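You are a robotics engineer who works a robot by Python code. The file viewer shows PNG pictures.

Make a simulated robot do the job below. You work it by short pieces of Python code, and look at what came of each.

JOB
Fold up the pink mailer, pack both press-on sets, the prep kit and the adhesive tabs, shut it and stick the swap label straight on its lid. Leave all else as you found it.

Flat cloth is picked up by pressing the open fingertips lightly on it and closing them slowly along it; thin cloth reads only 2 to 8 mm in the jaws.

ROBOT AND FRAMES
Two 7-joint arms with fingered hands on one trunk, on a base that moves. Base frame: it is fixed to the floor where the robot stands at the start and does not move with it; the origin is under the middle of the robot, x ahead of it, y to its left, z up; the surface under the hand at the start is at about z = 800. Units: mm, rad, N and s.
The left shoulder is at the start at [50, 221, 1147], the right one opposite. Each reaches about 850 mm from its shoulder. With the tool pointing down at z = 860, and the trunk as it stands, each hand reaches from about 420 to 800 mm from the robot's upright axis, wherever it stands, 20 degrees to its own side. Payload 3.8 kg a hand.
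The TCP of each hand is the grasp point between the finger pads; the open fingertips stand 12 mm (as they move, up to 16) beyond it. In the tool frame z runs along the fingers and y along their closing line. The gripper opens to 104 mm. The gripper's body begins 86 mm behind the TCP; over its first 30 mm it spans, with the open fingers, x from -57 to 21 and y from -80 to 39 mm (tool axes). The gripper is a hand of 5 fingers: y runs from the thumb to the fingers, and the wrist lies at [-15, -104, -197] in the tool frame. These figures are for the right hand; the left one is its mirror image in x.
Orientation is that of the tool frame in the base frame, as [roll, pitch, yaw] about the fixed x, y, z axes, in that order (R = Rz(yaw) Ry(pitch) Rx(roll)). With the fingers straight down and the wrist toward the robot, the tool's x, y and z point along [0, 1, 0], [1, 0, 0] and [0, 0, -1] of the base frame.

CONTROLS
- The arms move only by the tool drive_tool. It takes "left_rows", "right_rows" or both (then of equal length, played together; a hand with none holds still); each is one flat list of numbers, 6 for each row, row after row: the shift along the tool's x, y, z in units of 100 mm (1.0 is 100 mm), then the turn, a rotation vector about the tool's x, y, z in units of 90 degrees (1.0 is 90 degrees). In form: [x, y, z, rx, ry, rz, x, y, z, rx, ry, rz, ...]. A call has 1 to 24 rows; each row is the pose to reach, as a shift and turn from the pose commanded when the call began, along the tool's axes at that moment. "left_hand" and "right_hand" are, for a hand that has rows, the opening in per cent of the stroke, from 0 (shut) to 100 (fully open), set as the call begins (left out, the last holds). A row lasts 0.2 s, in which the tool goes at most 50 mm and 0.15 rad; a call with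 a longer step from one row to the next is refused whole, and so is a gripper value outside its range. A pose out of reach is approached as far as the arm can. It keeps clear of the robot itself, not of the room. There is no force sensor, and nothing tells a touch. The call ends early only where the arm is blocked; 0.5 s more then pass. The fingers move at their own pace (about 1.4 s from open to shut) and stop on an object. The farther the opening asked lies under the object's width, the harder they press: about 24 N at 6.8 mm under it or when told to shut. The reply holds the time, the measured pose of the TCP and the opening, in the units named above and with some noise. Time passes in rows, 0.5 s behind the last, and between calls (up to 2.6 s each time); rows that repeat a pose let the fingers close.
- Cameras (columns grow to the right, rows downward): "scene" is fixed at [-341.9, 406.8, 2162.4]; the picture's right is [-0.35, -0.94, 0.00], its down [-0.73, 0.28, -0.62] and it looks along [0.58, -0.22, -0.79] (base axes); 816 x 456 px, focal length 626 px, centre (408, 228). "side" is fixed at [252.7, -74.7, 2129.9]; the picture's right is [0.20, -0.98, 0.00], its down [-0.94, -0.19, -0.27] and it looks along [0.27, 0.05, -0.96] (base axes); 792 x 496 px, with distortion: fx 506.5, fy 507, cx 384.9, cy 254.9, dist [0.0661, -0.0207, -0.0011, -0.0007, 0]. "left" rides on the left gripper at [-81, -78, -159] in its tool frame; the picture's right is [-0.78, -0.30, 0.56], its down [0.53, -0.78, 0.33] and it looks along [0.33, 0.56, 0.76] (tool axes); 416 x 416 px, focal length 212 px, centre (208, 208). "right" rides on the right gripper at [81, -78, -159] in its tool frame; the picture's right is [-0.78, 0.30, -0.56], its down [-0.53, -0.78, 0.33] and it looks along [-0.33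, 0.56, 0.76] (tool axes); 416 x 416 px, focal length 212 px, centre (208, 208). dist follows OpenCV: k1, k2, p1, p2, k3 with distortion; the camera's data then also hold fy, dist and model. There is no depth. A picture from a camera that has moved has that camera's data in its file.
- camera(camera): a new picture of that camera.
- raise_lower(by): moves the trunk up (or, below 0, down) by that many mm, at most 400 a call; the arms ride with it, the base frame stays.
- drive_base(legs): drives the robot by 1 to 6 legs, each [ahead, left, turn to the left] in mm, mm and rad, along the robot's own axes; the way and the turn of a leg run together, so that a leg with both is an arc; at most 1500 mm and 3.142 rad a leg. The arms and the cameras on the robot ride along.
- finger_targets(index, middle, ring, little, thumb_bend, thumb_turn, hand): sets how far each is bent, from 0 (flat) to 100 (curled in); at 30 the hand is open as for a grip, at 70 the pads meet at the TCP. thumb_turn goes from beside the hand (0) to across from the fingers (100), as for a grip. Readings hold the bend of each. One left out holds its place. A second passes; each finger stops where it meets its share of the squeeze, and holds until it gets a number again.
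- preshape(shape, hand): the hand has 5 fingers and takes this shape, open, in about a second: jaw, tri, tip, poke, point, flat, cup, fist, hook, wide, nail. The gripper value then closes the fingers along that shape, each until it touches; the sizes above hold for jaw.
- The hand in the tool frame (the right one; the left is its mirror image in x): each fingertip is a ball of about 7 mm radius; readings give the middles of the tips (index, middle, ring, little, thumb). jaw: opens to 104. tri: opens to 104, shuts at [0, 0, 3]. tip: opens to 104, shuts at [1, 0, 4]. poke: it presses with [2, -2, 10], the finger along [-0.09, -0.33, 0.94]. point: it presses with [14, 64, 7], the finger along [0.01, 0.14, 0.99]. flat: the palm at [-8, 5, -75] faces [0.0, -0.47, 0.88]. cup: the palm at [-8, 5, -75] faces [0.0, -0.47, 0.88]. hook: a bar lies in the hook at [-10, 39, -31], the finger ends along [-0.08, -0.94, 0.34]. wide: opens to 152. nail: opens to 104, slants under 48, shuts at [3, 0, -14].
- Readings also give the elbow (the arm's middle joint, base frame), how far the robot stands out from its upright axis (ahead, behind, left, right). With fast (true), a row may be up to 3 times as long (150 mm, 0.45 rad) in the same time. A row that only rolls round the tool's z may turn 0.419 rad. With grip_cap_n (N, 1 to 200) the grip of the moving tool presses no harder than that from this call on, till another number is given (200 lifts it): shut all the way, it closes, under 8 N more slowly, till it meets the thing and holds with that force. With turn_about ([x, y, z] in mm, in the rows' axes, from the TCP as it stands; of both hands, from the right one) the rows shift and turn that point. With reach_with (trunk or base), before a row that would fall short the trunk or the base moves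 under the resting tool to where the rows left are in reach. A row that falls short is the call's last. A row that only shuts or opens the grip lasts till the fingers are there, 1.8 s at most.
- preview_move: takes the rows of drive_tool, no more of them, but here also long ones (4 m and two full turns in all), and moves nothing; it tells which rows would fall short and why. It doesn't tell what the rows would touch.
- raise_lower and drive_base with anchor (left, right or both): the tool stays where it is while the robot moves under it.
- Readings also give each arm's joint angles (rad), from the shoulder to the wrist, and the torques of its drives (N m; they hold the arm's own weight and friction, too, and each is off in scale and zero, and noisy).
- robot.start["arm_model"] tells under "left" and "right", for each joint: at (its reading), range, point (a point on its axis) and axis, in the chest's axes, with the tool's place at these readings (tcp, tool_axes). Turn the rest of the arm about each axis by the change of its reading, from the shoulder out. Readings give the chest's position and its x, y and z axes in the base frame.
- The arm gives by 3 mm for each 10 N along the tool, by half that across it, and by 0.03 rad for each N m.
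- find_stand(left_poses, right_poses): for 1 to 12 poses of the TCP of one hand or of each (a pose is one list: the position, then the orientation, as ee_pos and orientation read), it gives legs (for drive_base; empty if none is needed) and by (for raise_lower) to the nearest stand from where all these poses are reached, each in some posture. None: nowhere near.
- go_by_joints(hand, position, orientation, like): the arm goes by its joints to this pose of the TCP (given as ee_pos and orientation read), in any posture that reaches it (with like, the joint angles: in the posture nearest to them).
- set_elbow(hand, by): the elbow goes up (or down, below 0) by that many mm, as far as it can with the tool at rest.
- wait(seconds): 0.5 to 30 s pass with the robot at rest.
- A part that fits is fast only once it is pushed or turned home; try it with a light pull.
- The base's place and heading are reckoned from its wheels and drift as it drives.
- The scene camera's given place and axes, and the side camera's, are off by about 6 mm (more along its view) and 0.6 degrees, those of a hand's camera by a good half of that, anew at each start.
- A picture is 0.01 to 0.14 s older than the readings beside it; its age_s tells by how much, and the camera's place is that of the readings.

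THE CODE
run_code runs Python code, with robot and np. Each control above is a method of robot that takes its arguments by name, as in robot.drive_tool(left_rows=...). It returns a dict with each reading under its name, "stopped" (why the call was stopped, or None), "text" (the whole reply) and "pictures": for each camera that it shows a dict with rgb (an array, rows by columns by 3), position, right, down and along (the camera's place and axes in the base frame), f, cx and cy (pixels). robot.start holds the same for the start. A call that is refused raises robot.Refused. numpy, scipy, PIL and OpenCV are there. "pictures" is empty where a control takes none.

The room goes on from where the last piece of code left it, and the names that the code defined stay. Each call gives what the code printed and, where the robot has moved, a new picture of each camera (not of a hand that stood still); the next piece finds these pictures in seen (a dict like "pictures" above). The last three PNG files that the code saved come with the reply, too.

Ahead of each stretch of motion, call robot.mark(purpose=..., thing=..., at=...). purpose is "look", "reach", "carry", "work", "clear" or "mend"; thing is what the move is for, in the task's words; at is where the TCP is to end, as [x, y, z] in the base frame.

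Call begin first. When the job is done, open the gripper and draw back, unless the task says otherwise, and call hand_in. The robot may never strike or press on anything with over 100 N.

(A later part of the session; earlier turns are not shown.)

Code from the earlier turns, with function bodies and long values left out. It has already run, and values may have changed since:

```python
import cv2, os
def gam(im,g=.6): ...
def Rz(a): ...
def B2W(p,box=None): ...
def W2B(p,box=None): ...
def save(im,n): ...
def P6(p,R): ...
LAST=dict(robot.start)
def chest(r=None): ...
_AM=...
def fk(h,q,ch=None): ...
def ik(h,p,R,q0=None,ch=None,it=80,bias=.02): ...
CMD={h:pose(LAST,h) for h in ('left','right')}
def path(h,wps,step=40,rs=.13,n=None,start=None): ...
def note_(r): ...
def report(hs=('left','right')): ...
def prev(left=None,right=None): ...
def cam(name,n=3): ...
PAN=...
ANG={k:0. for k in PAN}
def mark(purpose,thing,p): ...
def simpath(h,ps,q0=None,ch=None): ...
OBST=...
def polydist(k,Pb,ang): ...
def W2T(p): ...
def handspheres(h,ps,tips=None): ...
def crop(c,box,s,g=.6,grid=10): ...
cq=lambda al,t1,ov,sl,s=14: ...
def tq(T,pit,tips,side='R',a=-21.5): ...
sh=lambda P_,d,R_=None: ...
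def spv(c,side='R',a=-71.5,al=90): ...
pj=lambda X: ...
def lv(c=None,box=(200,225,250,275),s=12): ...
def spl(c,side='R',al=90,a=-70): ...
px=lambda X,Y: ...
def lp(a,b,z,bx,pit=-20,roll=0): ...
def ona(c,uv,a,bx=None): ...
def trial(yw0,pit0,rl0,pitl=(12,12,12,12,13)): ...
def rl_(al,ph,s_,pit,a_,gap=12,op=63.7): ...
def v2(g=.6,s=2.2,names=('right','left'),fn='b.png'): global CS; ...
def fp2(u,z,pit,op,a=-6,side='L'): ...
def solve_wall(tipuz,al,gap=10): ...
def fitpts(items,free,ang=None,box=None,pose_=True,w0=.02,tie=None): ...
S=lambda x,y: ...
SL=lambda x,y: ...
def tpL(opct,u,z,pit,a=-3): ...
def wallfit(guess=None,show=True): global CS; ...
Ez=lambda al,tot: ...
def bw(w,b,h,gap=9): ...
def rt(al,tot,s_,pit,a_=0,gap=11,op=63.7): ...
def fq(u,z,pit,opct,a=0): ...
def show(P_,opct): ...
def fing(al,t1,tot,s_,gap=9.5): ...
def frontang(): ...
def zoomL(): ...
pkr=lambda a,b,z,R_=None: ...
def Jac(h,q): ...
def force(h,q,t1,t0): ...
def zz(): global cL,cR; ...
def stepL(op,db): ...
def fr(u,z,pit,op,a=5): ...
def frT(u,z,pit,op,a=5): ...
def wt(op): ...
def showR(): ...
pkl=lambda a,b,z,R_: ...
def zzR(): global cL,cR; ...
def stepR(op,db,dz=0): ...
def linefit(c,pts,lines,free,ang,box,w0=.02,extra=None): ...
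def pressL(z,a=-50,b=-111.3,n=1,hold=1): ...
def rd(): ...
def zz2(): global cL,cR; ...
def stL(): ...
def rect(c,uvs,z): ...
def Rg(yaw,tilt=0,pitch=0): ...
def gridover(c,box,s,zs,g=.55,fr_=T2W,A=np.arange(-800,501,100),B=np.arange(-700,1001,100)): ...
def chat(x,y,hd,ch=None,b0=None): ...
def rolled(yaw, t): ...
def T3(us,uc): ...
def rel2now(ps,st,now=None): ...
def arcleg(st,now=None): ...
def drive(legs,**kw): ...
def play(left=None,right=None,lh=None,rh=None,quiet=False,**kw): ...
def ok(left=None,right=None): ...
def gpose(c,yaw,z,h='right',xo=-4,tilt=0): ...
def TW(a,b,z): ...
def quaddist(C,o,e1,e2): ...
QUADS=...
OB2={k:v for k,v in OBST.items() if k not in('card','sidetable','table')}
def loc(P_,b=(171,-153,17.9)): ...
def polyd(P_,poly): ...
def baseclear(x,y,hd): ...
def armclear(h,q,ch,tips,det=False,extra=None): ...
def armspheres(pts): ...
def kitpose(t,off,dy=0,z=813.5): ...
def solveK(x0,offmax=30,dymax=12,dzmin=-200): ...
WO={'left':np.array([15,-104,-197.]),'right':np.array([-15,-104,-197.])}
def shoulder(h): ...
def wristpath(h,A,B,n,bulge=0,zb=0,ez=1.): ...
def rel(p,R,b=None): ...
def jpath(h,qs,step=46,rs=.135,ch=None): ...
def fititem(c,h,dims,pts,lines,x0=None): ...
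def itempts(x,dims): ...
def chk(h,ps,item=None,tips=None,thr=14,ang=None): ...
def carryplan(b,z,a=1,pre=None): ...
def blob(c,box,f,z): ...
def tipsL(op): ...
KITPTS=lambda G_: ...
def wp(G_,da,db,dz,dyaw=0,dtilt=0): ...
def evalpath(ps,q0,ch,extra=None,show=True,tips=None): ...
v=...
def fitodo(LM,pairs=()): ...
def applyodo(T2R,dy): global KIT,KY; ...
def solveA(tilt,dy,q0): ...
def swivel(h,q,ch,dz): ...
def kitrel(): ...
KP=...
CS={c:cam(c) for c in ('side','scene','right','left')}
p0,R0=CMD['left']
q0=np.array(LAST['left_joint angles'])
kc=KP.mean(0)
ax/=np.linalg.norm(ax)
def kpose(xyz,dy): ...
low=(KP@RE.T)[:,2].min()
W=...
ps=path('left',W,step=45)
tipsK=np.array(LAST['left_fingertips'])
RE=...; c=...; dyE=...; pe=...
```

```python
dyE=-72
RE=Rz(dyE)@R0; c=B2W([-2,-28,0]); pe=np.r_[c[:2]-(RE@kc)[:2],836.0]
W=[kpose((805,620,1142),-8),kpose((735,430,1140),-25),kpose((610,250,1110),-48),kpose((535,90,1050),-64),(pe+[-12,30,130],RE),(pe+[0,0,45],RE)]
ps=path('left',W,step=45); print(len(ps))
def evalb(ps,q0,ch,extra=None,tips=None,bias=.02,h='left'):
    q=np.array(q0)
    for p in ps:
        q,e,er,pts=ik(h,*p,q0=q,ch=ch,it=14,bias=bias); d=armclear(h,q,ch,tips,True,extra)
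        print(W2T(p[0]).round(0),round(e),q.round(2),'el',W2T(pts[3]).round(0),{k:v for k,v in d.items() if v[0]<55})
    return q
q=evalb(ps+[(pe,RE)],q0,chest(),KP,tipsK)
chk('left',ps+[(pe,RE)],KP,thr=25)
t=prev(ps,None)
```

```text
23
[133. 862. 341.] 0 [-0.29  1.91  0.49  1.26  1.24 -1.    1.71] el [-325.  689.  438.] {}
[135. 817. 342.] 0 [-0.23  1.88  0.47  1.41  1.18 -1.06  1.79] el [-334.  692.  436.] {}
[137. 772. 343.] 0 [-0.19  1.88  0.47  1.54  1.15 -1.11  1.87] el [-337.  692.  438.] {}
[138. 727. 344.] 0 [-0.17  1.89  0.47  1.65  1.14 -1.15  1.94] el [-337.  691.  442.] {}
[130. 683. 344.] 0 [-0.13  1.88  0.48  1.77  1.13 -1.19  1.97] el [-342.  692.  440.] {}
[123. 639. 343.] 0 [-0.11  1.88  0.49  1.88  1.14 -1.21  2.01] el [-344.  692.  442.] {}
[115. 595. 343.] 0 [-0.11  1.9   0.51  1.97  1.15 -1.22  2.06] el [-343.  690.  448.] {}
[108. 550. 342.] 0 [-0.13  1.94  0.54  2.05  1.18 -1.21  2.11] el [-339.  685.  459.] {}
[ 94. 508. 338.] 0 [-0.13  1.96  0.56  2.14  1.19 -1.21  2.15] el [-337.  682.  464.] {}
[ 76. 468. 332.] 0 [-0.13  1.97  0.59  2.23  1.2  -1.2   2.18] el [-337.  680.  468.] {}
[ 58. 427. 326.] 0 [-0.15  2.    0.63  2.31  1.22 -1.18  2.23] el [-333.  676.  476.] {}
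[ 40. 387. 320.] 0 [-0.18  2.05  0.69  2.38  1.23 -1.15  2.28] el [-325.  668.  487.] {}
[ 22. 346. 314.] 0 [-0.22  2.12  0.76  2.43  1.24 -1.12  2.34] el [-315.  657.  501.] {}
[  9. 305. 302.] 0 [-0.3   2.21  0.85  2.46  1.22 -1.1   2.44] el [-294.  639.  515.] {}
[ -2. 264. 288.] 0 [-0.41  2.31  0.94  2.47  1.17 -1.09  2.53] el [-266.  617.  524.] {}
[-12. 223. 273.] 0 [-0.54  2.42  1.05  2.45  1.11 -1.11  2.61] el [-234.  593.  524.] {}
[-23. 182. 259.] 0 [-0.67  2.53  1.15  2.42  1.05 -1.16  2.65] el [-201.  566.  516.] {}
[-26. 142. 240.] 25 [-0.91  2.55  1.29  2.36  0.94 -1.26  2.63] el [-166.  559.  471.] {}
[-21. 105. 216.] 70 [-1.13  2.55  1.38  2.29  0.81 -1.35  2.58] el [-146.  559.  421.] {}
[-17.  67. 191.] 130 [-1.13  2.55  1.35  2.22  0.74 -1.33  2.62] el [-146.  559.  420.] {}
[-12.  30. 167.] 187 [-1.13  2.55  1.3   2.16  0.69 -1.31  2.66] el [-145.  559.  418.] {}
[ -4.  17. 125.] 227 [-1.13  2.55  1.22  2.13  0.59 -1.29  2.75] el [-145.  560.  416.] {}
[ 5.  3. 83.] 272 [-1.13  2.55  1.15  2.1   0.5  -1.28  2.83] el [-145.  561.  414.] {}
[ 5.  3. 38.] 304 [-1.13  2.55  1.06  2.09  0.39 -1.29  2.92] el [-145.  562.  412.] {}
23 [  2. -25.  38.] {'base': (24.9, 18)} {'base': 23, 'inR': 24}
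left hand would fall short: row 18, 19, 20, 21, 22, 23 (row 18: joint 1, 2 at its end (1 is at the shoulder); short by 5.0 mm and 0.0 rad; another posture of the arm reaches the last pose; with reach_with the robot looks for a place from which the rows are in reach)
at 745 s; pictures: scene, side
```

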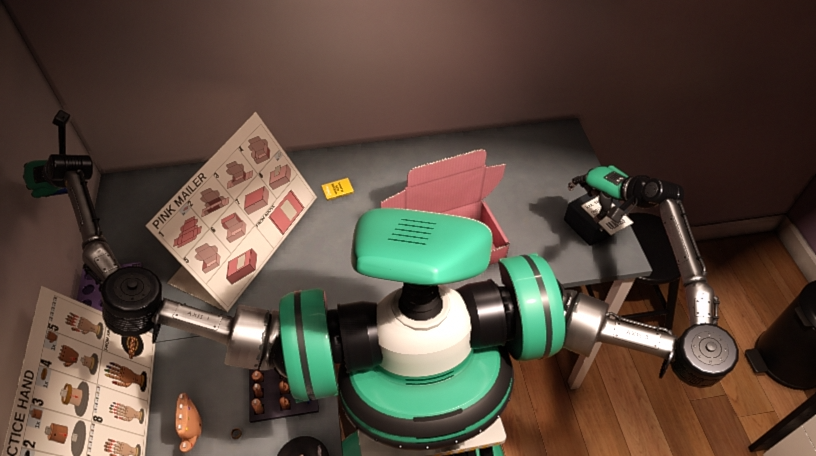

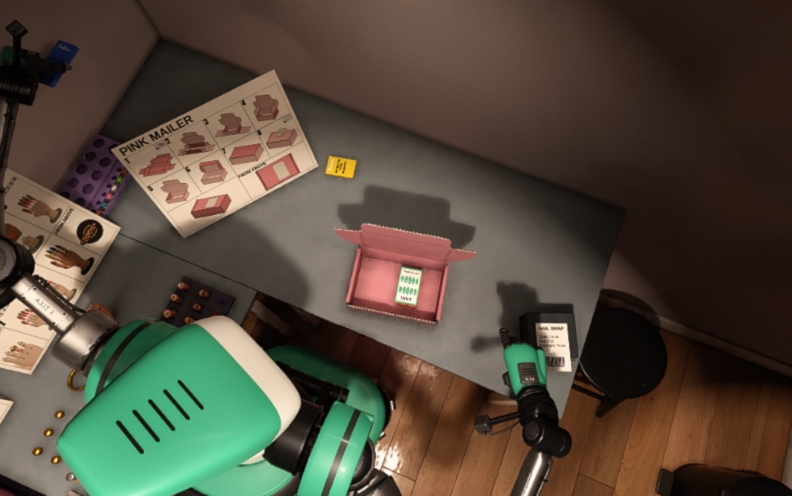

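```python
ch=chest()
PA=(pe+[-14,40,150],RE)
qn=np.array([1.3,.8,-1.2,1.6,0,0,0])
sol=[]
rng=np.random.default_rng(0); rg=_AM['left']['rg']
for k in range(60):
    qi=rg[:,0]+rng.random(7)*np.diff(rg)[:,0]
    q,e,er,pts=ik('left',*PA,q0=qi,ch=ch)
    if e<.5 and er<.3: sol.append((q,pts[3]))
for q,el in sorted(sol,key=lambda s:np.abs(s[0]-q0).sum())[:25]: print(q.round(2),W2T(el).round(0),np.abs(q-q0).sum().round(2))
print(q0)
```

```text
[ 0.78 -0.01 -1.    2.08 -0.   -1.7   1.59] [-206.  391.  126.] 7.86
[ 0.78 -0.01 -0.99  2.08 -0.01 -1.7   1.59] [-207.  391.  125.] 7.87
[ 0.79 -0.   -1.    2.08  0.01 -1.7   1.61] [-203.  393.  128.] 7.88
[ 0.75 -0.03 -0.98  2.08 -0.03 -1.7   1.56] [-212.  386.  121.] 7.89
[ 0.71 -0.05 -0.96  2.08 -0.06 -1.7   1.52] [-221.  379.  115.] 7.94
[ 0.89  0.06 -1.06  2.08  0.09 -1.69  1.71] [-183.  410.  145.] 7.98
[ 0.63 -0.12 -0.92  2.08 -0.14 -1.69  1.42] [-242.  361.  105.] 8.03
[ 1.37  0.24 -1.38  2.08  0.45 -1.57  2.15] [-117.  459.  259.] 8.57
[ 1.38  0.24 -1.39  2.08  0.46 -1.56  2.16] [-117.  460.  262.] 8.58
[ 1.39  0.24 -1.39  2.08  0.46 -1.56  2.16] [-116.  460.  262.] 8.59
[ 1.47  0.25 -1.45  2.08  0.51 -1.53  2.23] [-111.  463.  285.] 8.7
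[ 0.36 -0.34 -0.81  2.08  2.76  1.61 -2.01] [-313.  301.   93.] 12.99
[ 0.36 -0.34 -0.81  2.08  2.76  1.61 -2.01] [-313.  301.   93.] 12.99
[ 2.83 -0.26 -2.3   2.08  0.96 -0.56 -2.98] [-253.  321.  590.] 14.67
[ 1.86  0.24 -1.73  2.08 -2.43  1.33 -0.63] [-105.  461.  389.] 15.55
[ 1.94  0.23 -1.79  2.08 -2.39  1.28 -0.58] [-108.  457.  410.] 15.56
[ 1.97  0.22 -1.81  2.08 -2.38  1.26 -0.55] [-110.  455.  418.] 15.56
[ 1.98  0.22 -1.81  2.08 -2.37  1.26 -0.55] [-111.  455.  420.] 15.57
[ 1.98  0.22 -1.82  2.08 -2.37  1.26 -0.55] [-111.  455.  421.] 15.57
[ 2.    0.21 -1.83  2.08 -2.36  1.24 -0.53] [-112.  453.  427.] 15.57
[ 2.01  0.21 -1.84  2.08 -2.36  1.24 -0.53] [-112.  453.  429.] 15.57
[ 2.01  0.21 -1.84  2.08 -2.36  1.23 -0.53] [-113.  453.  429.] 15.57
[ 2.02  0.21 -1.85  2.08 -2.35  1.23 -0.52] [-113.  452.  432.] 15.58
[ 2.03  0.21 -1.85  2.08 -2.35  1.22 -0.51] [-114.  451.  434.] 15.58
[ 2.03  0.2  -1.85  2.08 -2.35  1.22 -0.51] [-114.  451.  435.] 15.58
[-0.421  1.958  0.534  1.049  1.356 -0.923  1.593]
at 745 s; pictures: none, as the robot has not moved
```

```python
def trial(W,show=False):
    ps=path('left',W,step=46); o=simpath('left',ps,ch=ch)
    m=min(armclear('left',x[0],ch,tipsK,False,KP) for x in o)
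    print(len(ps),'err',round(max(x[1] for x in o)),'clear',round(m),'q2',[round(x[0][1],2) for x in o[::2]],'end',o[-1][0].round(2),W2T(o[-1][3][3]).round(0)); return ps,o
endW=[(pe+[-14,60,95],RE),(pe+[0,0,45],RE)]
for W in ([kpose((790,630,1140),-5),kpose((700,500,1120),-12),kpose((600,400,980),-25),kpose((540,250,950),-45)],
          [kpose((760,680,1140),0),kpose((640,560,1120),0),kpose((560,450,950),-10),kpose((530,260,940),-40)],
          [kpose((760,680,1140),5),kpose((640,560,1120),15),kpose((560,450,930),10),kpose((530,260,940),-30)],
          [kpose((790,630,1140),-15),kpose((700,500,1120),-40),kpose((600,400,960),-55),kpose((540,250,950),-65)],
          [kpose((830,600,1140),-5),kpose((800,420,1100),-12),kpose((740,330,940),-25),kpose((560,230,940),-45)]):
    ps,o=trial(W+endW); t=prev(ps,None)
```

```text
23 err 122 clear 20 q2 [np.float64(1.89), np.float64(1.83), np.float64(1.74), np.float64(1.68), np.float64(1.47), np.float64(1.29), np.float64(1.39), np.float64(1.03), np.float64(0.66), np.float64(0.42), np.float64(0.22), np.float64(0.06)] end [ 0.8   0.06 -1.2   1.83 -0.04 -1.4   1.81] [-205.  408.  125.]
left hand would fall short: row 11, 12, 13, 14, 15, 16, 17, 18, 19, 20, 21, 22, 23 (row 11: joint 4 at its end (1 is at the shoulder); short by 45.0 mm and 0.052 rad; another posture of the arm reaches the last pose; with reach_with the robot looks for a place from which the rows are in reach)
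24 err 171 clear -10 q2 [np.float64(1.84), np.float64(1.63), np.float64(1.36), np.float64(1.26), np.float64(1.06), np.float64(0.91), np.float64(0.95), np.float64(0.93), np.float64(0.64), np.float64(0.4), np.float64(0.22), np.float64(0.07)] end [ 0.67 -0.   -1.1   1.83 -0.13 -1.39  1.67] [-235.  392.  104.]
left hand would fall short: row 9, 10, 11, 12, 13, 14, 15, 16, 17, 18, 19, 20, 21, 22, 23, 24 (row 9: joint 4 at its end (1 is at the shoulder); short by 30.0 mm and 0.017 rad; another posture of the arm reaches the last pose; with reach_with the robot looks for a place from which the rows are in reach)
25 err 272 clear 24 q2 [np.float64(1.85), np.float64(1.7), np.float64(1.56), np.float64(1.6), np.float64(1.59), np.float64(1.77), np.float64(1.87), np.float64(2.04), np.float64(2.23), np.float64(2.52), np.float64(2.55), np.float64(2.55), np.float64(2.55)] end [-1.13  2.55  1.15  2.1   0.5  -1.28  2.83] [-145.  561.  414.]
left hand would fall short: row 10, 11, 12, 13, 14, 15, 16, 17, 18, 19, 20, 21, 22, 23, 24 (row 10: joint 4 at its end (1 is at the shoulder); short by 45.0 mm and 0.017 rad; another posture of the arm reaches the last pose; with reach_with the robot looks for a place from which the rows are in reach)
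23 err 102 clear -10 q2 [np.float64(1.87), np.float64(1.76), np.float64(1.55), np.float64(1.33), np.float64(1.08), np.float64(0.87), np.float64(0.82), np.float64(0.87), np.float64(0.64), np.float64(0.36), np.float64(0.12), np.float64(-0.02)] end [ 0.64 -0.02 -1.07  1.83 -0.15 -1.39  1.64] [-242.  387.  100.]
left hand would fall short: row 12, 13, 14, 15, 16, 17, 18, 19, 20, 21, 22, 23 (row 12: joint 4 at its end (1 is at the shoulder); short by 13.0 mm and 0.017 rad; another posture of the arm reaches the last pose; with reach_with the robot looks for a place from which the rows are in reach)
24 err 272 clear 24 q2 [np.float64(1.94), np.float64(1.98), np.float64(2.07), np.float64(2.17), np.float64(2.26), np.float64(2.29), np.float64(2.34), np.float64(2.34), np.float64(2.34), np.float64(2.55), np.float64(2.55), np.float64(2.55)] end [-1.13  2.55  1.15  2.1   0.5  -1.28  2.83] [-145.  561.  414.]
left hand would fall short: row 16, 17, 18, 20, 21, 22, 23, 24 (row 16: joint 4 at its end (1 is at the shoulder); short by 8.0 mm and 0.017 rad; another posture of the arm reaches the last pose; with reach_with the robot looks for a place from which the rows are in reach)
at 745 s; pictures: scene, side
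```

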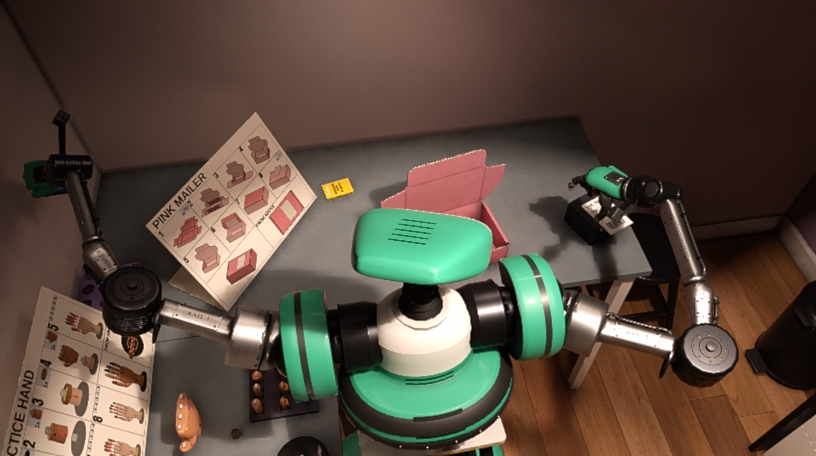

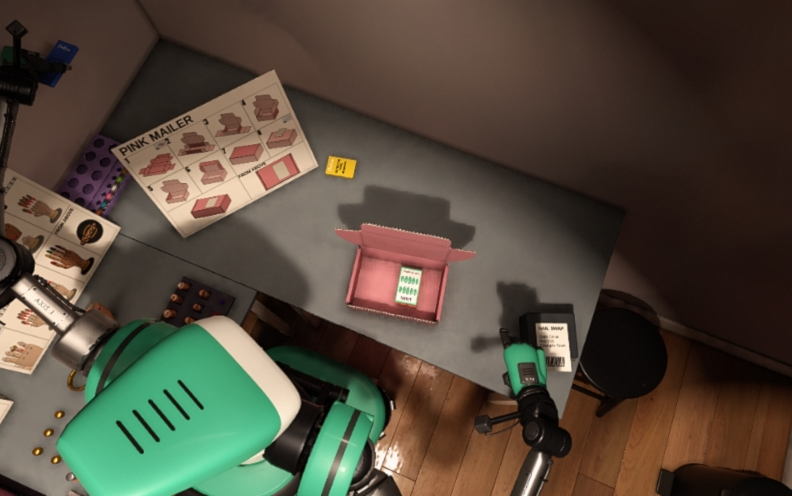

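```python
def score(x,ret=False):
    W=[kpose(x[0:3],x[3]),kpose(x[4:7],x[7]),kpose(x[8:11],x[11])]+endW
    ps=path('left',W,step=46); q=q0.copy(); m=1e9; em=0; dq=0; q4=0; o=[]
    for P_ in ps:
        qn,e,er,pts=ik('left',*P_,q0=q,ch=ch,it=4,bias=0); dq=max(dq,np.abs(qn-q).max()); q=qn; em=max(em,e); q4=max(q4,q[3])
        m=min(m,armclear('left',q,ch,tipsK,False,KP)); o.append(q)
        if em>30: break
    c=len(ps)*.5+em+max(0,40-m)*1.0+max(0,q4-2.43)*200+max(0,dq-.35)*50+(100 if q[1]>1 else 0)+(len(ps)-len(o))*3
    return (c,ps,o,m,em,dq,q4) if ret else c
import time as _t
t0=_t.time(); x0=np.array([800,620,1142,-20, 720,470,1090,-45, 620,280,960,-62.]); sg=np.array([40,50,15,15, 50,50,50,15, 40,50,40,12.])
best=(score(x0),x0); n=0
while _t.time()-t0<50:
    x=best[1]+sg*rng.standard_normal(12)*rng.choice([1,.5,.25]); c=score(x); n+=1
    if c<best[0]: best=(c,x)
print(n,best[0],best[1].round(0)); c,ps,o,m,em,dq,q4=score(best[1],True); print(len(ps),m,em,dq,q4); print(np.array(o).round(2))
```

```text
329 11.50002176244834 [ 650.  678. 1136.  -30.  675.  427. 1115.  -69.  649.  234. 1058.  -80.]
23 41.82210713650049 2.1762448340119376e-05 0.3169847756968217 2.3200386735583214
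[[-0.1   1.71  0.48  1.33  1.16 -1.06  1.52]
 [ 0.13  1.42  0.56  1.54  0.98 -1.29  1.33]
 [ 0.17  1.21  0.73  1.71  0.92 -1.46  1.16]
 [ 0.14  1.09  0.88  1.85  0.96 -1.58  1.05]
 [ 0.13  1.02  0.94  1.95  1.03 -1.65  0.98]
 [ 0.14  1.02  0.88  2.    1.11 -1.63  0.98]
 [ 0.16  1.03  0.8   2.04  1.18 -1.59  0.98]
 [ 0.2   1.06  0.69  2.06  1.25 -1.53  0.98]
 [ 0.25  1.11  0.56  2.07  1.32 -1.46  0.98]
 [ 0.34  1.19  0.38  2.06  1.41 -1.35  0.97]
 [ 0.42  1.24  0.21  2.11  1.41 -1.26  1.03]
 [ 0.57  1.26 -0.03  2.17  1.37 -1.19  1.11]
 [ 0.74  1.19 -0.25  2.2   1.28 -1.2   1.18]
 [ 0.84  1.06 -0.38  2.21  1.17 -1.24  1.23]
 [ 0.89  0.95 -0.5   2.24  1.05 -1.27  1.3 ]
 [ 0.9   0.86 -0.6   2.29  0.88 -1.32  1.43]
 [ 0.91  0.76 -0.72  2.32  0.71 -1.37  1.54]
 [ 0.92  0.64 -0.85  2.32  0.55 -1.43  1.63]
 [ 0.92  0.52 -0.97  2.29  0.4  -1.48  1.71]
 [ 0.92  0.4  -1.08  2.23  0.26 -1.52  1.78]
 [ 0.91  0.27 -1.18  2.15  0.14 -1.55  1.85]
 [ 0.9   0.18 -1.24  2.    0.07 -1.49  1.88]
 [ 0.9   0.09 -1.28  1.83  0.03 -1.4   1.9 ]]
at 745 s; pictures: none, as the robot has not moved
```

```python
print(list(QUADS),list(OB2),list(OBST))
x=best[1]
Wk=[kpose((655,680,1140),-30),kpose((672,430,1120),-66),kpose((630,234,1050),-76)]+endW
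ps=path('left',Wk,step=46); print(len(ps))
q,m=evalpath(ps+[(pe,RE)],q0,ch,KP,tips=tipsK); chk('left',ps+[(pe,RE)],KP,thr=25); t=prev(ps,None)
```

```text
['card', 'pcard', 'wallL', 'wallB'] ['stand', 'label', 'display', 'palm', 'wristpiece', 'bottles', 'disc', 'tray'] ['stand', 'label', 'display', 'sidetable', 'palm', 'wristpiece', 'bottles', 'disc', 'table', 'card']
23
[ 98. 875. 340.] 0 [-0.11  1.72  0.49  1.33  1.17 -1.06  1.52] el [-356.  705.  398.] {'wallL': (52, 8)}
[ 65. 844. 341.] 0 [ 0.13  1.42  0.56  1.53  0.99 -1.28  1.33] el [-370.  709.  323.] {}
[ 32. 813. 341.] 0 [ 0.17  1.22  0.73  1.69  0.93 -1.46  1.15] el [-370.  699.  269.] {}
[ -1. 782. 342.] 0 [ 0.15  1.1   0.87  1.83  0.97 -1.58  1.03] el [-375.  688.  238.] {}
[-15. 745. 341.] 0 [ 0.14  1.04  0.92  1.93  1.04 -1.64  0.98] el [-377.  681.  223.] {}
[ -4. 702. 337.] 0 [ 0.15  1.04  0.86  1.99  1.11 -1.62  0.99] el [-374.  680.  221.] {}
[  8. 658. 333.] 0 [ 0.17  1.05  0.78  2.03  1.18 -1.59  1.  ] el [-370.  681.  223.] {}
[ 19. 614. 330.] 0 [ 0.2   1.08  0.69  2.07  1.24 -1.53  1.01] el [-365.  684.  230.] {}
[ 30. 570. 326.] 0 [ 0.25  1.12  0.56  2.08  1.31 -1.46  1.02] el [-358.  688.  242.] {}
[ 42. 527. 322.] 0 [ 0.33  1.2   0.39  2.09  1.38 -1.36  1.03] el [-350.  694.  262.] {}
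[ 42. 484. 309.] 0 [ 0.37  1.23  0.27  2.16  1.37 -1.28  1.1 ] el [-347.  696.  269.] {}
[ 41. 441. 294.] 0 [ 0.47  1.27  0.08  2.23  1.33 -1.21  1.2 ] el [-340.  698.  281.] {}
[ 40. 398. 279.] 0 [ 0.66  1.25 -0.18  2.28  1.25 -1.18  1.29] el [-321.  693.  280.] {}
[ 39. 355. 264.] 0 [ 0.78  1.12 -0.35  2.31  1.12 -1.24  1.35] el [-292.  677.  258.] {}
[ 37. 313. 248.] 0 [ 0.84  1.   -0.48  2.33  0.99 -1.29  1.41] el [-266.  657.  237.] {}
[ 28. 272. 230.] 0 [ 0.87  0.89 -0.6   2.36  0.83 -1.35  1.52] el [-245.  634.  219.] {}
[ 19. 232. 211.] 0 [ 0.89  0.77 -0.73  2.37  0.66 -1.41  1.6 ] el [-226.  607.  201.] {}
[ 10. 191. 193.] 0 [ 0.9   0.64 -0.86  2.35  0.51 -1.47  1.68] el [-209.  576.  185.] {}
[  1. 151. 175.] 0 [ 0.91  0.52 -0.98  2.31  0.37 -1.51  1.74] el [-197.  542.  171.] {}
[ -9. 110. 156.] 0 [ 0.91  0.4  -1.09  2.24  0.24 -1.54  1.8 ] el [-189.  507.  160.] {}
[-18.  70. 138.] 0 [ 0.91  0.27 -1.18  2.15  0.14 -1.56  1.85] el [-184.  471.  151.] {'display': (49, 46)}
[ -9.  35. 112.] 0 [ 0.91  0.18 -1.24  2.    0.08 -1.49  1.88] el [-184.  444.  146.] {'display': (44, 46)}
[ 5.  3. 83.] 0 [ 0.91  0.1  -1.28  1.83  0.03 -1.4   1.91] el [-184.  418.  144.] {'display': (42, 46)}
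[ 5.  3. 38.] 0 [ 0.86  0.11 -1.33  1.76 -0.03 -1.31  1.95] el [-195.  423.  133.] {'display': (31, 46)}
16 [ 56. 198. 211.] {'flL': (22.9, 18)} {'flL': 7}
17 [ 40. 159. 193.] {'flL': (0.5, 18)} {'lid': 7, 'flL': 7}
18 [ 24. 121. 175.] {'lid': (20.5, 18), 'flL': (9.4, 20)} {'lid': 24}
19 [  8.  83. 156.] {'lid': (19.6, 0), 'tuck': (21.1, 22), 'flL': (18.4, 0)} {}
23 [  2. -25.  38.] {'base': (24.9, 18)} {'base': 23, 'inR': 24}
every row is in reach
at 745 s; pictures: scene, side
```

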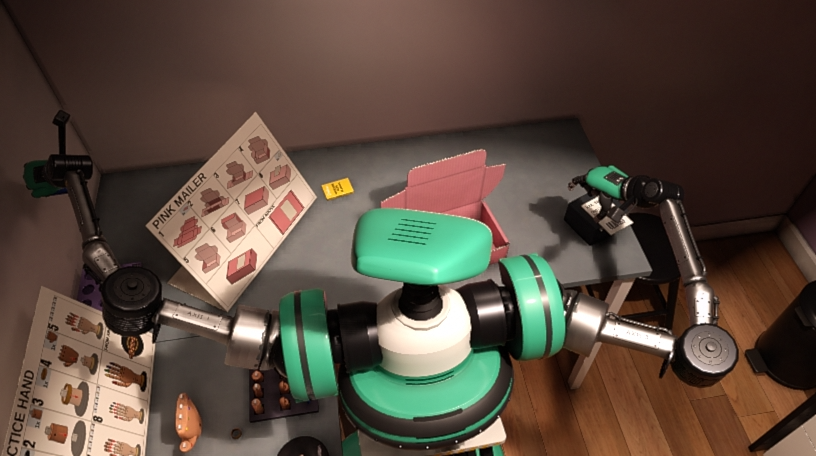

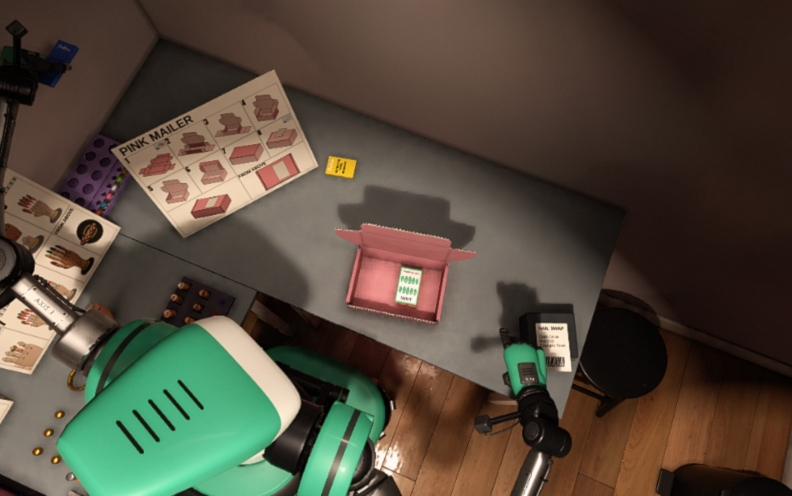

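```python
Wk=[kpose((655,680,1140),-30),kpose((672,430,1120),-66),kpose((635,270,1050),-70),kpose((535,130,980),-70)]+endW
ps=path('left',Wk,step=46); print(len(ps))
q,m=evalpath(ps,q0,ch,KP,tips=tipsK,show=False); print(q.round(2),m); chk('left',ps,KP,thr=25); ok(ps,None)
mark('carry','prep kit',pe)
r=play(left=ps[:15]); print(r['stopped'],LAST['left_joint angles'],LAST['left_elbow'] if 'left_elbow' in LAST else [k for k in LAST])
print(armclear('left',np.array(LAST['left_joint angles']),chest(),tipsK,True,KP))
```

```text
23
[ 0.9   0.09 -1.27  1.83  0.03 -1.4   1.9 ] 41
16 [ 21. 211. 199.] {} {'flL': 22}
every row is in reach
["left joints allow a turn about the tool's z of: [6.283, -2.269]"]
left box [ 72.1 281.  233.5] err(box ax) [ 1.9  0.3 -0. ] rot [-0.   0.3  0.2] open 38.8 q [-0.28  2.09  0.48  2.43  0.99 -0.65  2.14] tq [8.21, 5.76, 3.76, -1.61, -0.66, 0.22, 0.15]
   tips box [[94.8, 281.4, 230.8], [63.8, 324.0, 274.2], [60.0, 339.5, 269.2], [57.0, 353.5, 266.5], [40.8, 273.7, 232.3]] bend [57.0, 100.0, 100.0, 100.0, 54.0, 99.0]
None [-0.281, 2.089, 0.478, 2.429, 0.991, -0.648, 2.136] [355.0, 636.3, 1279.8]
{}
at 748 s; pictures: scene, left, side
```

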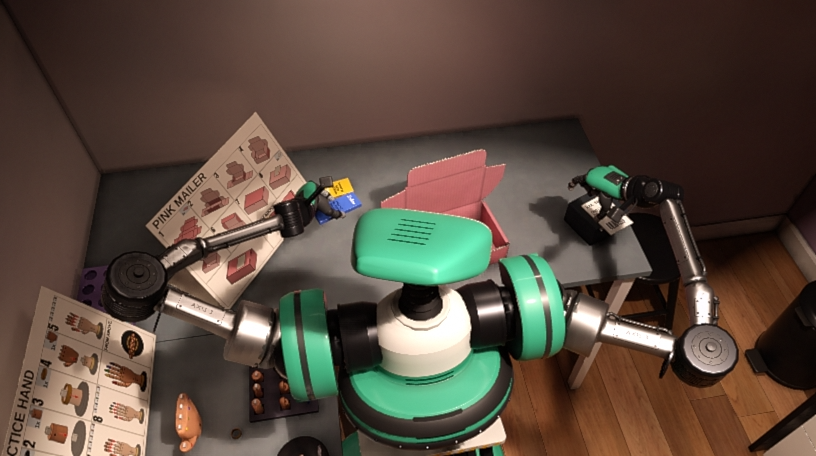

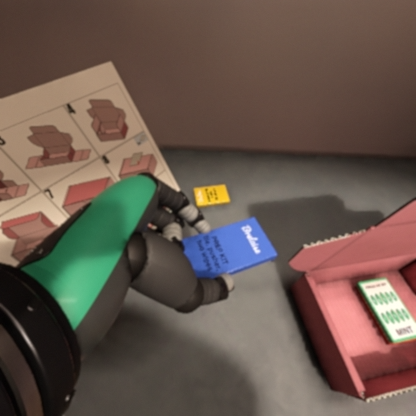

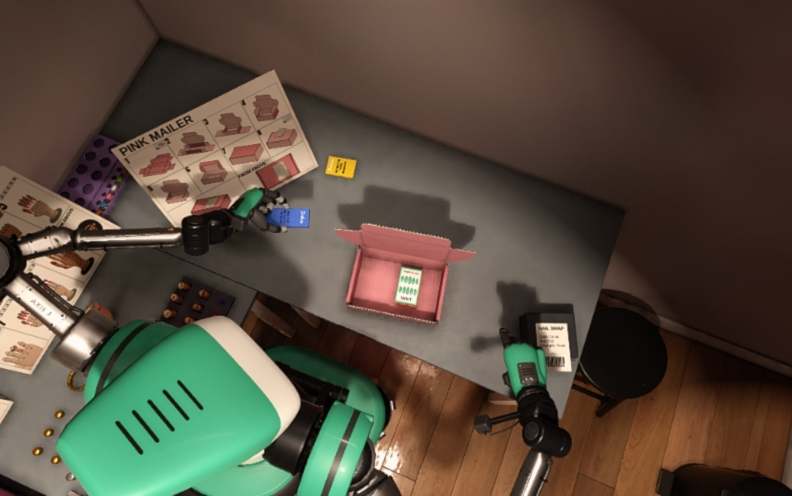

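```python
rest=ps[15:]; t=prev(rest+[(pe,RE)],None)
q=np.array(LAST['left_joint angles']); ch=chest()
for k in range(14):
    q=swivel('left',q,ch,-20); p_,R_,pts,_=fk('left',q,ch); print(q.round(2),W2T(pts[3]).round(0),armclear('left',q,ch,tipsK,True,KP))
CL=cam('left'); save(crop(CL,(150,150,416,416),5,g=.8,grid=20),'a.png')
```

```text
left hand would fall short: row 5, 6, 7, 8, 9 (row 5: joint 1, 2 at its end (1 is at the shoulder); short by 33.0 mm and 0.0 rad; another posture of the arm reaches the last pose; with reach_with the robot looks for a place from which the rows are in reach)
[-0.36  2.02  0.57  2.43  1.   -0.71  2.07] [-307.  673.  461.] {}
[-0.47  1.96  0.69  2.43  1.01 -0.76  2.02] [-304.  680.  441.] {}
[-0.61  1.91  0.84  2.43  1.01 -0.82  1.97] [-302.  686.  421.] {}
[-0.8   1.87  1.03  2.43  1.   -0.88  1.92] [-300.  689.  401.] {}
[-1.03  1.84  1.27  2.43  1.   -0.93  1.88] [-298.  692.  381.] {}
[-1.31  1.82  1.55  2.43  0.99 -0.98  1.84] [-296.  693.  361.] {}
[-1.58  1.83  1.84  2.43  0.98 -1.04  1.79] [-294.  692.  341.] {}
[-1.82  1.86  2.09  2.43  0.96 -1.09  1.75] [-291.  690.  321.] {}
[-2.02  1.9   2.28  2.43  0.95 -1.15  1.71] [-289.  686.  301.] {}
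[-2.16  1.95  2.44  2.43  0.93 -1.2   1.67] [-287.  681.  281.] {}
[-2.27  2.01  2.56  2.43  0.91 -1.25  1.62] [-285.  674.  261.] {}
[-2.36  2.08  2.65  2.43  0.89 -1.31  1.58] [-283.  666.  241.] {}
[-2.43  2.15  2.73  2.43  0.86 -1.36  1.53] [-281.  655.  221.] {}
[-2.48  2.23  2.79  2.43  0.83 -1.42  1.48] [-279.  642.  201.] {'palm': (66, 46)}
at 748 s; pictures: scene, side, a.png
```

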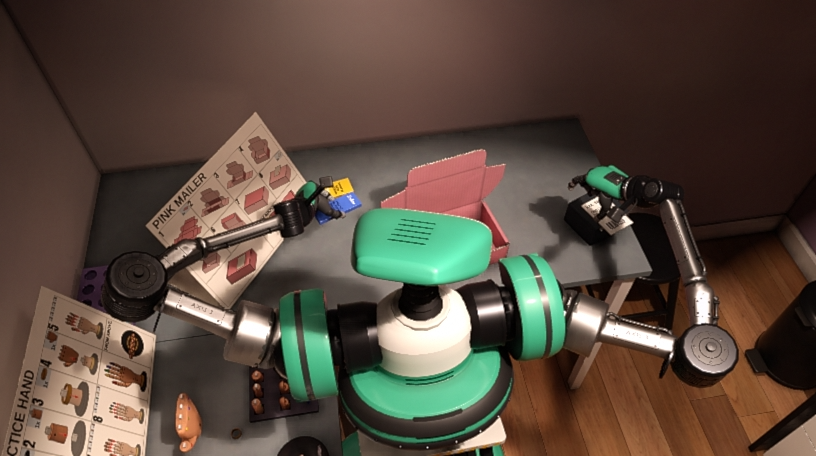

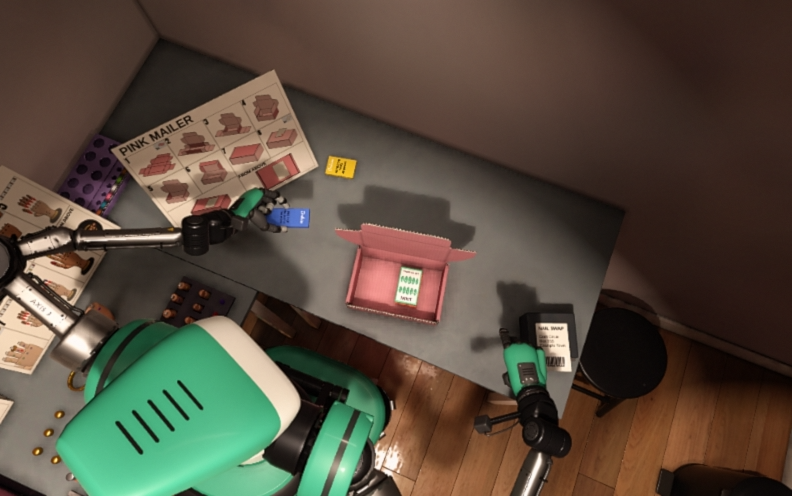

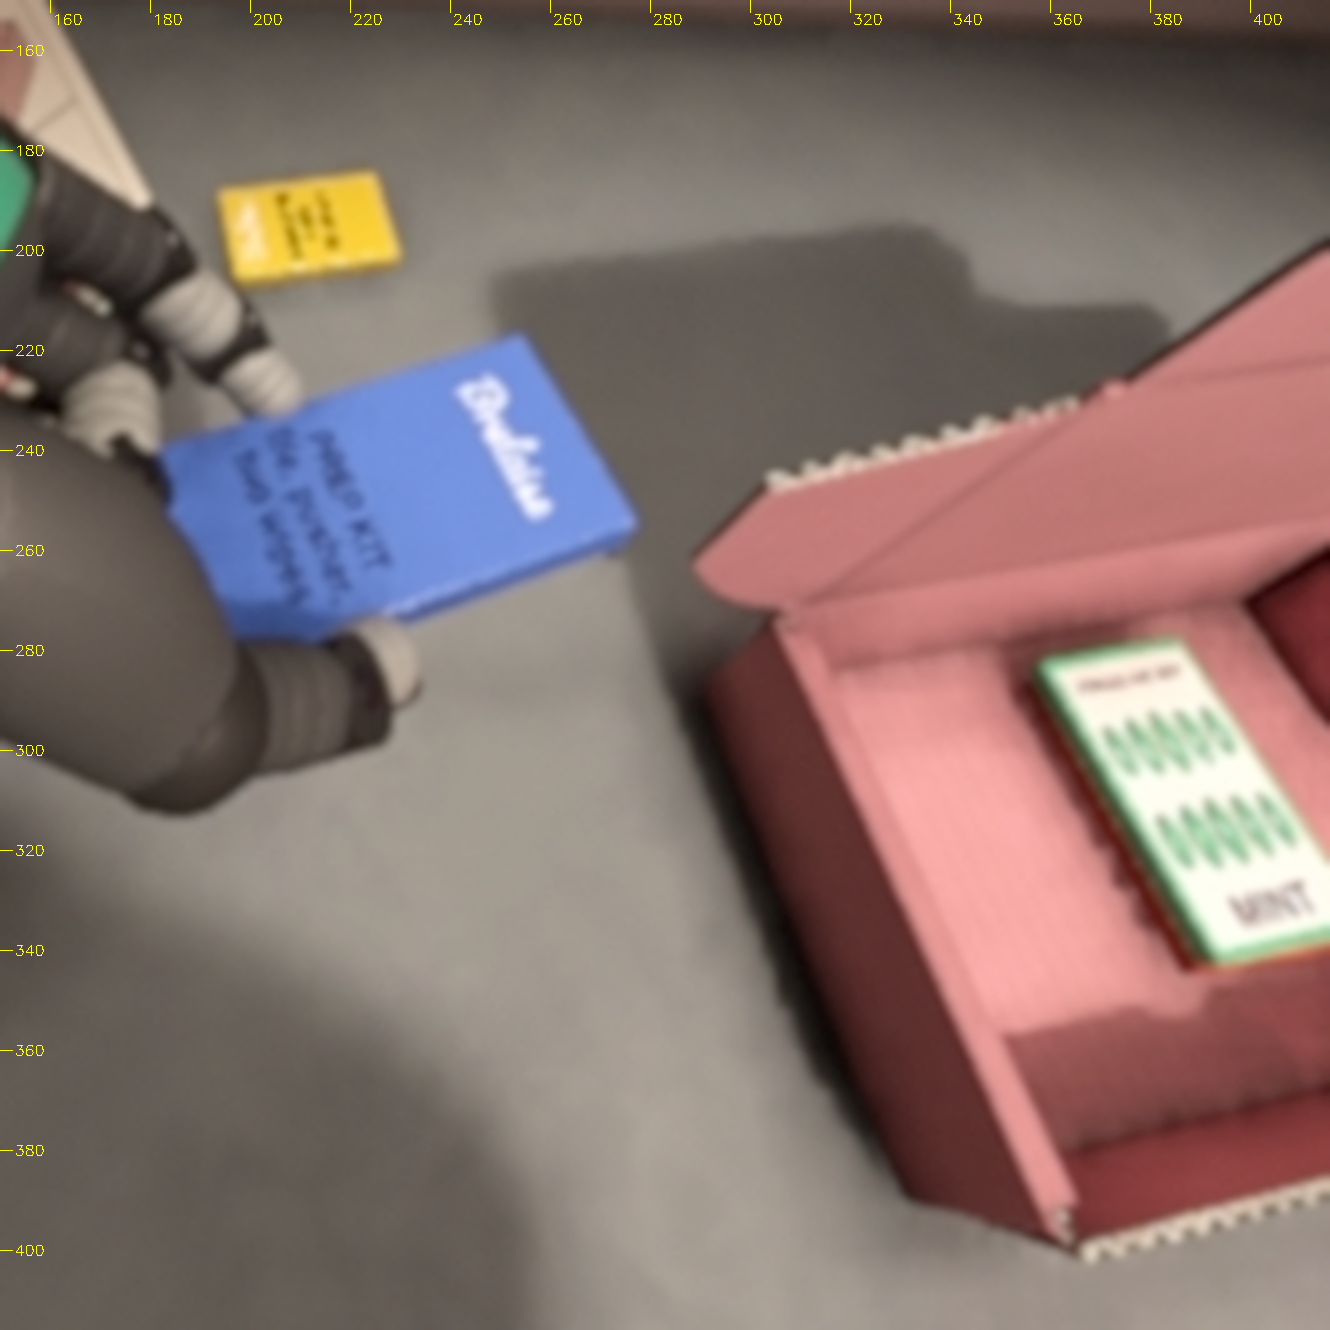

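```python
qc=np.array(LAST['left_joint angles'])
def jl(qt,show=False):
    m=1e9; mb=1e9; tl=0
    for t in np.linspace(0,1,16):
        q=qc+(qt-qc)*t; p_,R_,pts,_=fk('left',q,ch); d=armclear('left',q,ch,tipsK,False,KP)
        C,r_=handspheres('left',(p_,R_),tipsK); C=np.vstack([C,p_+KP@R_.T]); r_=np.r_[r_,np.zeros(len(KP))]
        db=min((polydist(k,W2B(C),ANG)-r_).min() for k in PAN); up=R_@(R0.T@[0,0,1]); ti=np.degrees(np.arccos(up[2]))
        m=min(m,d); mb=min(mb,db); tl=max(tl,ti)
        if show: print(W2B(p_).round(0),round(d),round(db),round(ti),W2T(pts[3]).round(0))
    return round(m),round(mb),round(tl)
for tgt,dy in (((520,130,1000),-70),((510,60,990),-72),((510,0,980),-72),((560,200,1030),-70),((500,100,1050),-72)):
    P_=kpose(tgt,dy); q,e,er,pts=ik('left',*P_,q0=[1.2,.5,-1.1,2.3,.5,-1.4,1.9],ch=ch,bias=0)
    for ze in (200,260,320):
        q2=swivel('left',q,ch,798+ze-pts[3][2]); print(tgt,ze,round(e),q2.round(2),jl(q2))
```

```text
(520, 130, 1000) 200 27 [ 0.96  0.71 -0.95  2.49  0.47 -1.63  1.89] (75, 10, 7)
(520, 130, 1000) 260 27 [ 1.24  0.82 -1.19  2.49  0.57 -1.52  2.07] (114, 12, 11)
(520, 130, 1000) 320 27 [ 1.56  0.87 -1.47  2.49  0.65 -1.41  2.23] (132, -1, 16)
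(510, 60, 990) 200 0 [ 1.09  0.47 -1.15  2.4   0.38 -1.66  1.96] (68, 8, 13)
(510, 60, 990) 260 0 [ 1.34  0.55 -1.34  2.4   0.5  -1.57  2.15] (96, -1, 18)
(510, 60, 990) 320 0 [ 1.59  0.58 -1.53  2.4   0.6  -1.47  2.32] (119, 2, 23)
(510, 0, 980) 200 0 [ 1.13  0.28 -1.24  2.21  0.31 -1.66  1.99] (58, -10, 17)
(510, 0, 980) 260 0 [ 1.38  0.34 -1.41  2.21  0.46 -1.58  2.19] (83, -1, 23)
(510, 0, 980) 320 0 [ 1.61  0.36 -1.57  2.21  0.58 -1.48  2.37] (101, -8, 29)
(560, 200, 1030) 200 31 [ 0.74  0.87 -0.49  2.49  0.72 -1.53  1.65] (71, 45, 3)
(560, 200, 1030) 260 31 [ 0.99  1.06 -0.74  2.49  0.81 -1.38  1.81] (122, 45, 5)
(560, 200, 1030) 320 31 [ 1.4   1.19 -1.16  2.49  0.87 -1.23  1.94] (142, 45, 8)
(500, 100, 1050) 200 8 [ 1.06  0.46 -0.89  2.49  0.53 -1.84  1.85] (68, 22, 11)
(500, 100, 1050) 260 8 [ 1.3   0.6  -1.06  2.49  0.68 -1.72  2.04] (102, 34, 15)
(500, 100, 1050) 320 8 [ 1.55  0.69 -1.26  2.49  0.79 -1.58  2.19] (130, 38, 20)
at 748 s; pictures: none, as the robot has not moved
```

```python
for tgt,dy in (((595,200,1040),-70),((590,180,1050),-68),((560,140,1060),-70),((540,110,1070),-72),((520,70,1080),-72),((600,230,1030),-70)):
    P_=kpose(tgt,dy); q,e,er,pts=ik('left',*P_,q0=[1.2,.8,-1.1,2.3,.5,-1.4,1.9],ch=ch,bias=0)
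    for ze in (250,300):
        q2=swivel('left',q,ch,798+ze-pts[3][2]); print(tgt,ze,round(e),q2.round(2),jl(q2))
```

```text
(595, 200, 1040) 250 0 [ 0.99  0.99 -0.69  2.44  0.84 -1.38  1.7 ] (114, 47, 5)
(595, 200, 1040) 300 0 [ 1.27  1.12 -0.98  2.44  0.9  -1.25  1.81] (141, 47, 7)
(590, 180, 1050) 250 0 [ 1.09  0.89 -0.77  2.44  0.79 -1.49  1.78] (113, 48, 7)
(590, 180, 1050) 300 0 [ 1.34  1.01 -1.02  2.44  0.86 -1.36  1.9 ] (140, 48, 10)
(560, 140, 1060) 250 0 [ 1.18  0.74 -0.87  2.45  0.75 -1.61  1.85] (107, 35, 10)
(560, 140, 1060) 300 0 [ 1.41  0.85 -1.07  2.45  0.84 -1.48  1.98] (136, 35, 13)
(540, 110, 1070) 250 0 [ 1.24  0.61 -0.91  2.43  0.73 -1.68  1.88] (98, 30, 13)
(540, 110, 1070) 300 0 [ 1.44  0.72 -1.08  2.43  0.83 -1.56  2.01] (127, 27, 16)
(520, 70, 1080) 250 0 [ 1.28  0.42 -0.96  2.37  0.66 -1.8   1.93] (85, 23, 17)
(520, 70, 1080) 300 0 [ 1.48  0.52 -1.11  2.37  0.78 -1.68  2.07] (110, 14, 20)
(600, 230, 1030) 250 0 [ 0.82  1.09 -0.54  2.46  0.88 -1.29  1.63] (108, 59, 3)
(600, 230, 1030) 300 0 [ 1.12  1.24 -0.86  2.46  0.93 -1.16  1.74] (144, 59, 4)
at 748 s; pictures: none, as the robot has not moved
```

```python
P_=kpose((592,200,1040),-70); q,e,er,pts=ik('left',*P_,q0=[1.2,.8,-1.1,2.3,.5,-1.4,1.9],ch=ch,bias=0); qt=swivel('left',q,ch,798+290-pts[3][2]); print(qt.round(2),jl(qt))
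v=P6(*P_); r=note_(robot.go_by_joints(hand='left',position=v[:3],orientation=v[3:],like=[float(x) for x in qt])); CMD['left']=P_; print(r['stopped']); report(['left']); print(LAST['left_elbow'])
```

```text
[ 1.2   1.1  -0.91  2.45  0.88 -1.28  1.8 ] (143, 46, 7)
Traceback (most recent call last):
  File "code492", line 2, in <module>
    v=P6(*P_); r=note_(robot.go_by_joints(hand='left',position=v[:3],orientation=v[3:],like=[float(x) for x in qt])); CMD['left']=P_; print(r['stopped']); report(['left']); print(LAST['left_elbow'])
                       ~~~~~~~~~~~~~~~~~~^^^^^^^^^^^^^^^^^^^^^^^^^^^^^^^^^^^^^^^^^^^^^^^^^^^^^^^^^^^^^^^^^^^^^^^^^^
Refused: it found no way there; nothing moved
at 748 s; pictures: scene, side
```

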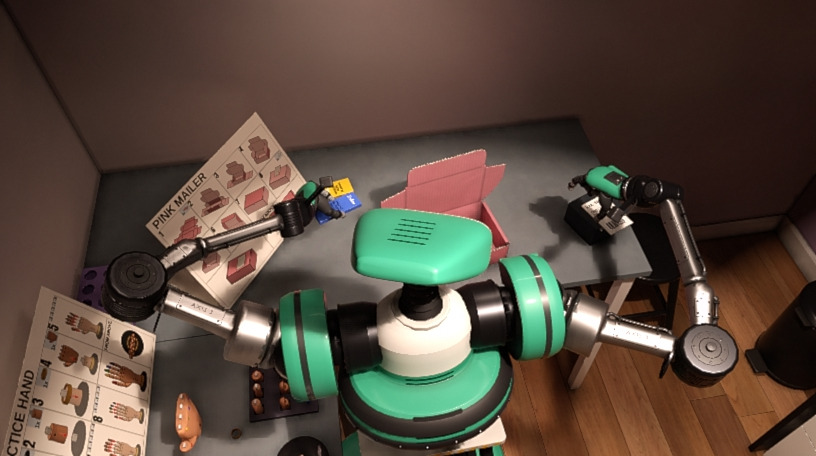

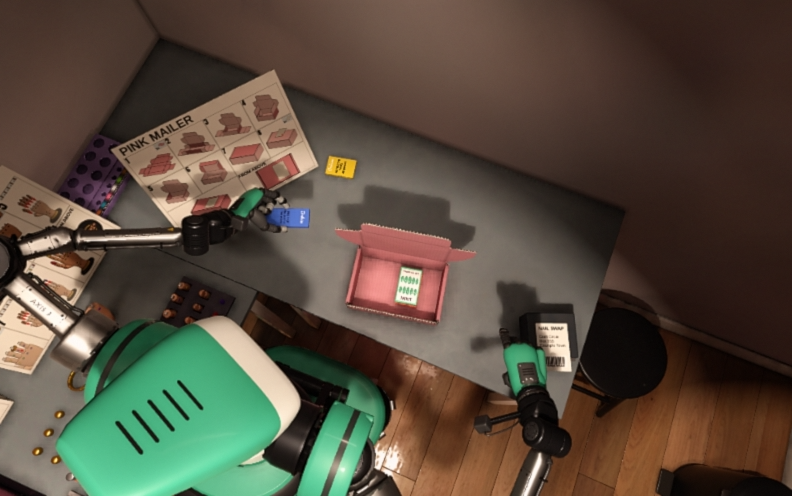

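```python
jl(qt,True)
cands=[]
for tgt,dy in (((625,215,1045),-68),((640,240,1040),-65),((600,170,1090),-66),((650,260,1020),-65),((680,280,1030),-65)):
    P_=kpose(tgt,dy); q,e,er,pts=ik('left',*P_,q0=[1.2,.8,-1.1,2.3,.5,-1.4,1.9],ch=ch,bias=0)
    q2=swivel('left',q,ch,798+260-pts[3][2]); print(tgt,round(e),q2.round(2),jl(q2)); cands.append((P_,q2))
```

```text
[ 71. 282. 233.] 210 60 0 [-309.  664.  481.]
[ 85. 311. 240.] 191 84 1 [-327.  675.  471.]
[ 95. 335. 246.] 176 110 2 [-343.  684.  458.]
[102. 356. 249.] 163 131 2 [-356.  692.  442.]
[106. 371. 250.] 154 147 3 [-366.  699.  425.]
[108. 381. 250.] 147 157 4 [-372.  704.  406.]
[108. 385. 248.] 143 161 4 [-374.  707.  387.]
[107. 384. 245.] 143 159 5 [-372.  709.  368.]
[105. 377. 243.] 145 152 6 [-367.  709.  350.]
[102. 366. 241.] 151 140 6 [-358.  707.  333.]
[ 98. 351. 239.] 160 125 7 [-346.  704.  318.]
[ 93. 333. 239.] 161 106 7 [-331.  700.  306.]
[ 85. 313. 239.] 151 87 6 [-313.  694.  296.]
[ 76. 291. 240.] 147 69 5 [-294.  686.  291.]
[ 66. 269. 241.] 148 56 3 [-274.  677.  288.]
[ 54. 247. 242.] 154 46 0 [-254.  667.  290.]
(625, 215, 1045) 0 [ 1.02  1.02 -0.7   2.36  0.87 -1.34  1.67] (122, 52, 5)
(640, 240, 1040) 0 [ 0.95  1.07 -0.63  2.35  0.87 -1.31  1.66] (122, 60, 4)
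(600, 170, 1090) 0 [ 1.2   0.78 -0.75  2.36  0.83 -1.62  1.78] (114, 55, 10)
(650, 260, 1020) 0 [ 0.83  1.14 -0.57  2.33  0.87 -1.21  1.61] (117, 60, 4)
(680, 280, 1030) 0 [ 0.84  1.13 -0.52  2.23  0.94 -1.18  1.5 ] (105, 60, 5)
at 748 s; pictures: none, as the robot has not moved
```

```python
def gj(h,P_,qt):
    v=P6(*P_); r=note_(robot.go_by_joints(hand=h,position=v[:3],orientation=v[3:],like=[float(x) for x in qt])); CMD[h]=P_; print(r['stopped']); report([h]); print(LAST[h+'_elbow']); return r
for i in (0,2,4):
    try: r=gj('left',*cands[i]); print('went',i); break
    except robot.Refused as e: print(i,e)
```

```text
0 it found no way there; nothing moved
2 it found no way there; nothing moved
4 it found no way there; nothing moved
at 748 s; pictures: scene, side
```

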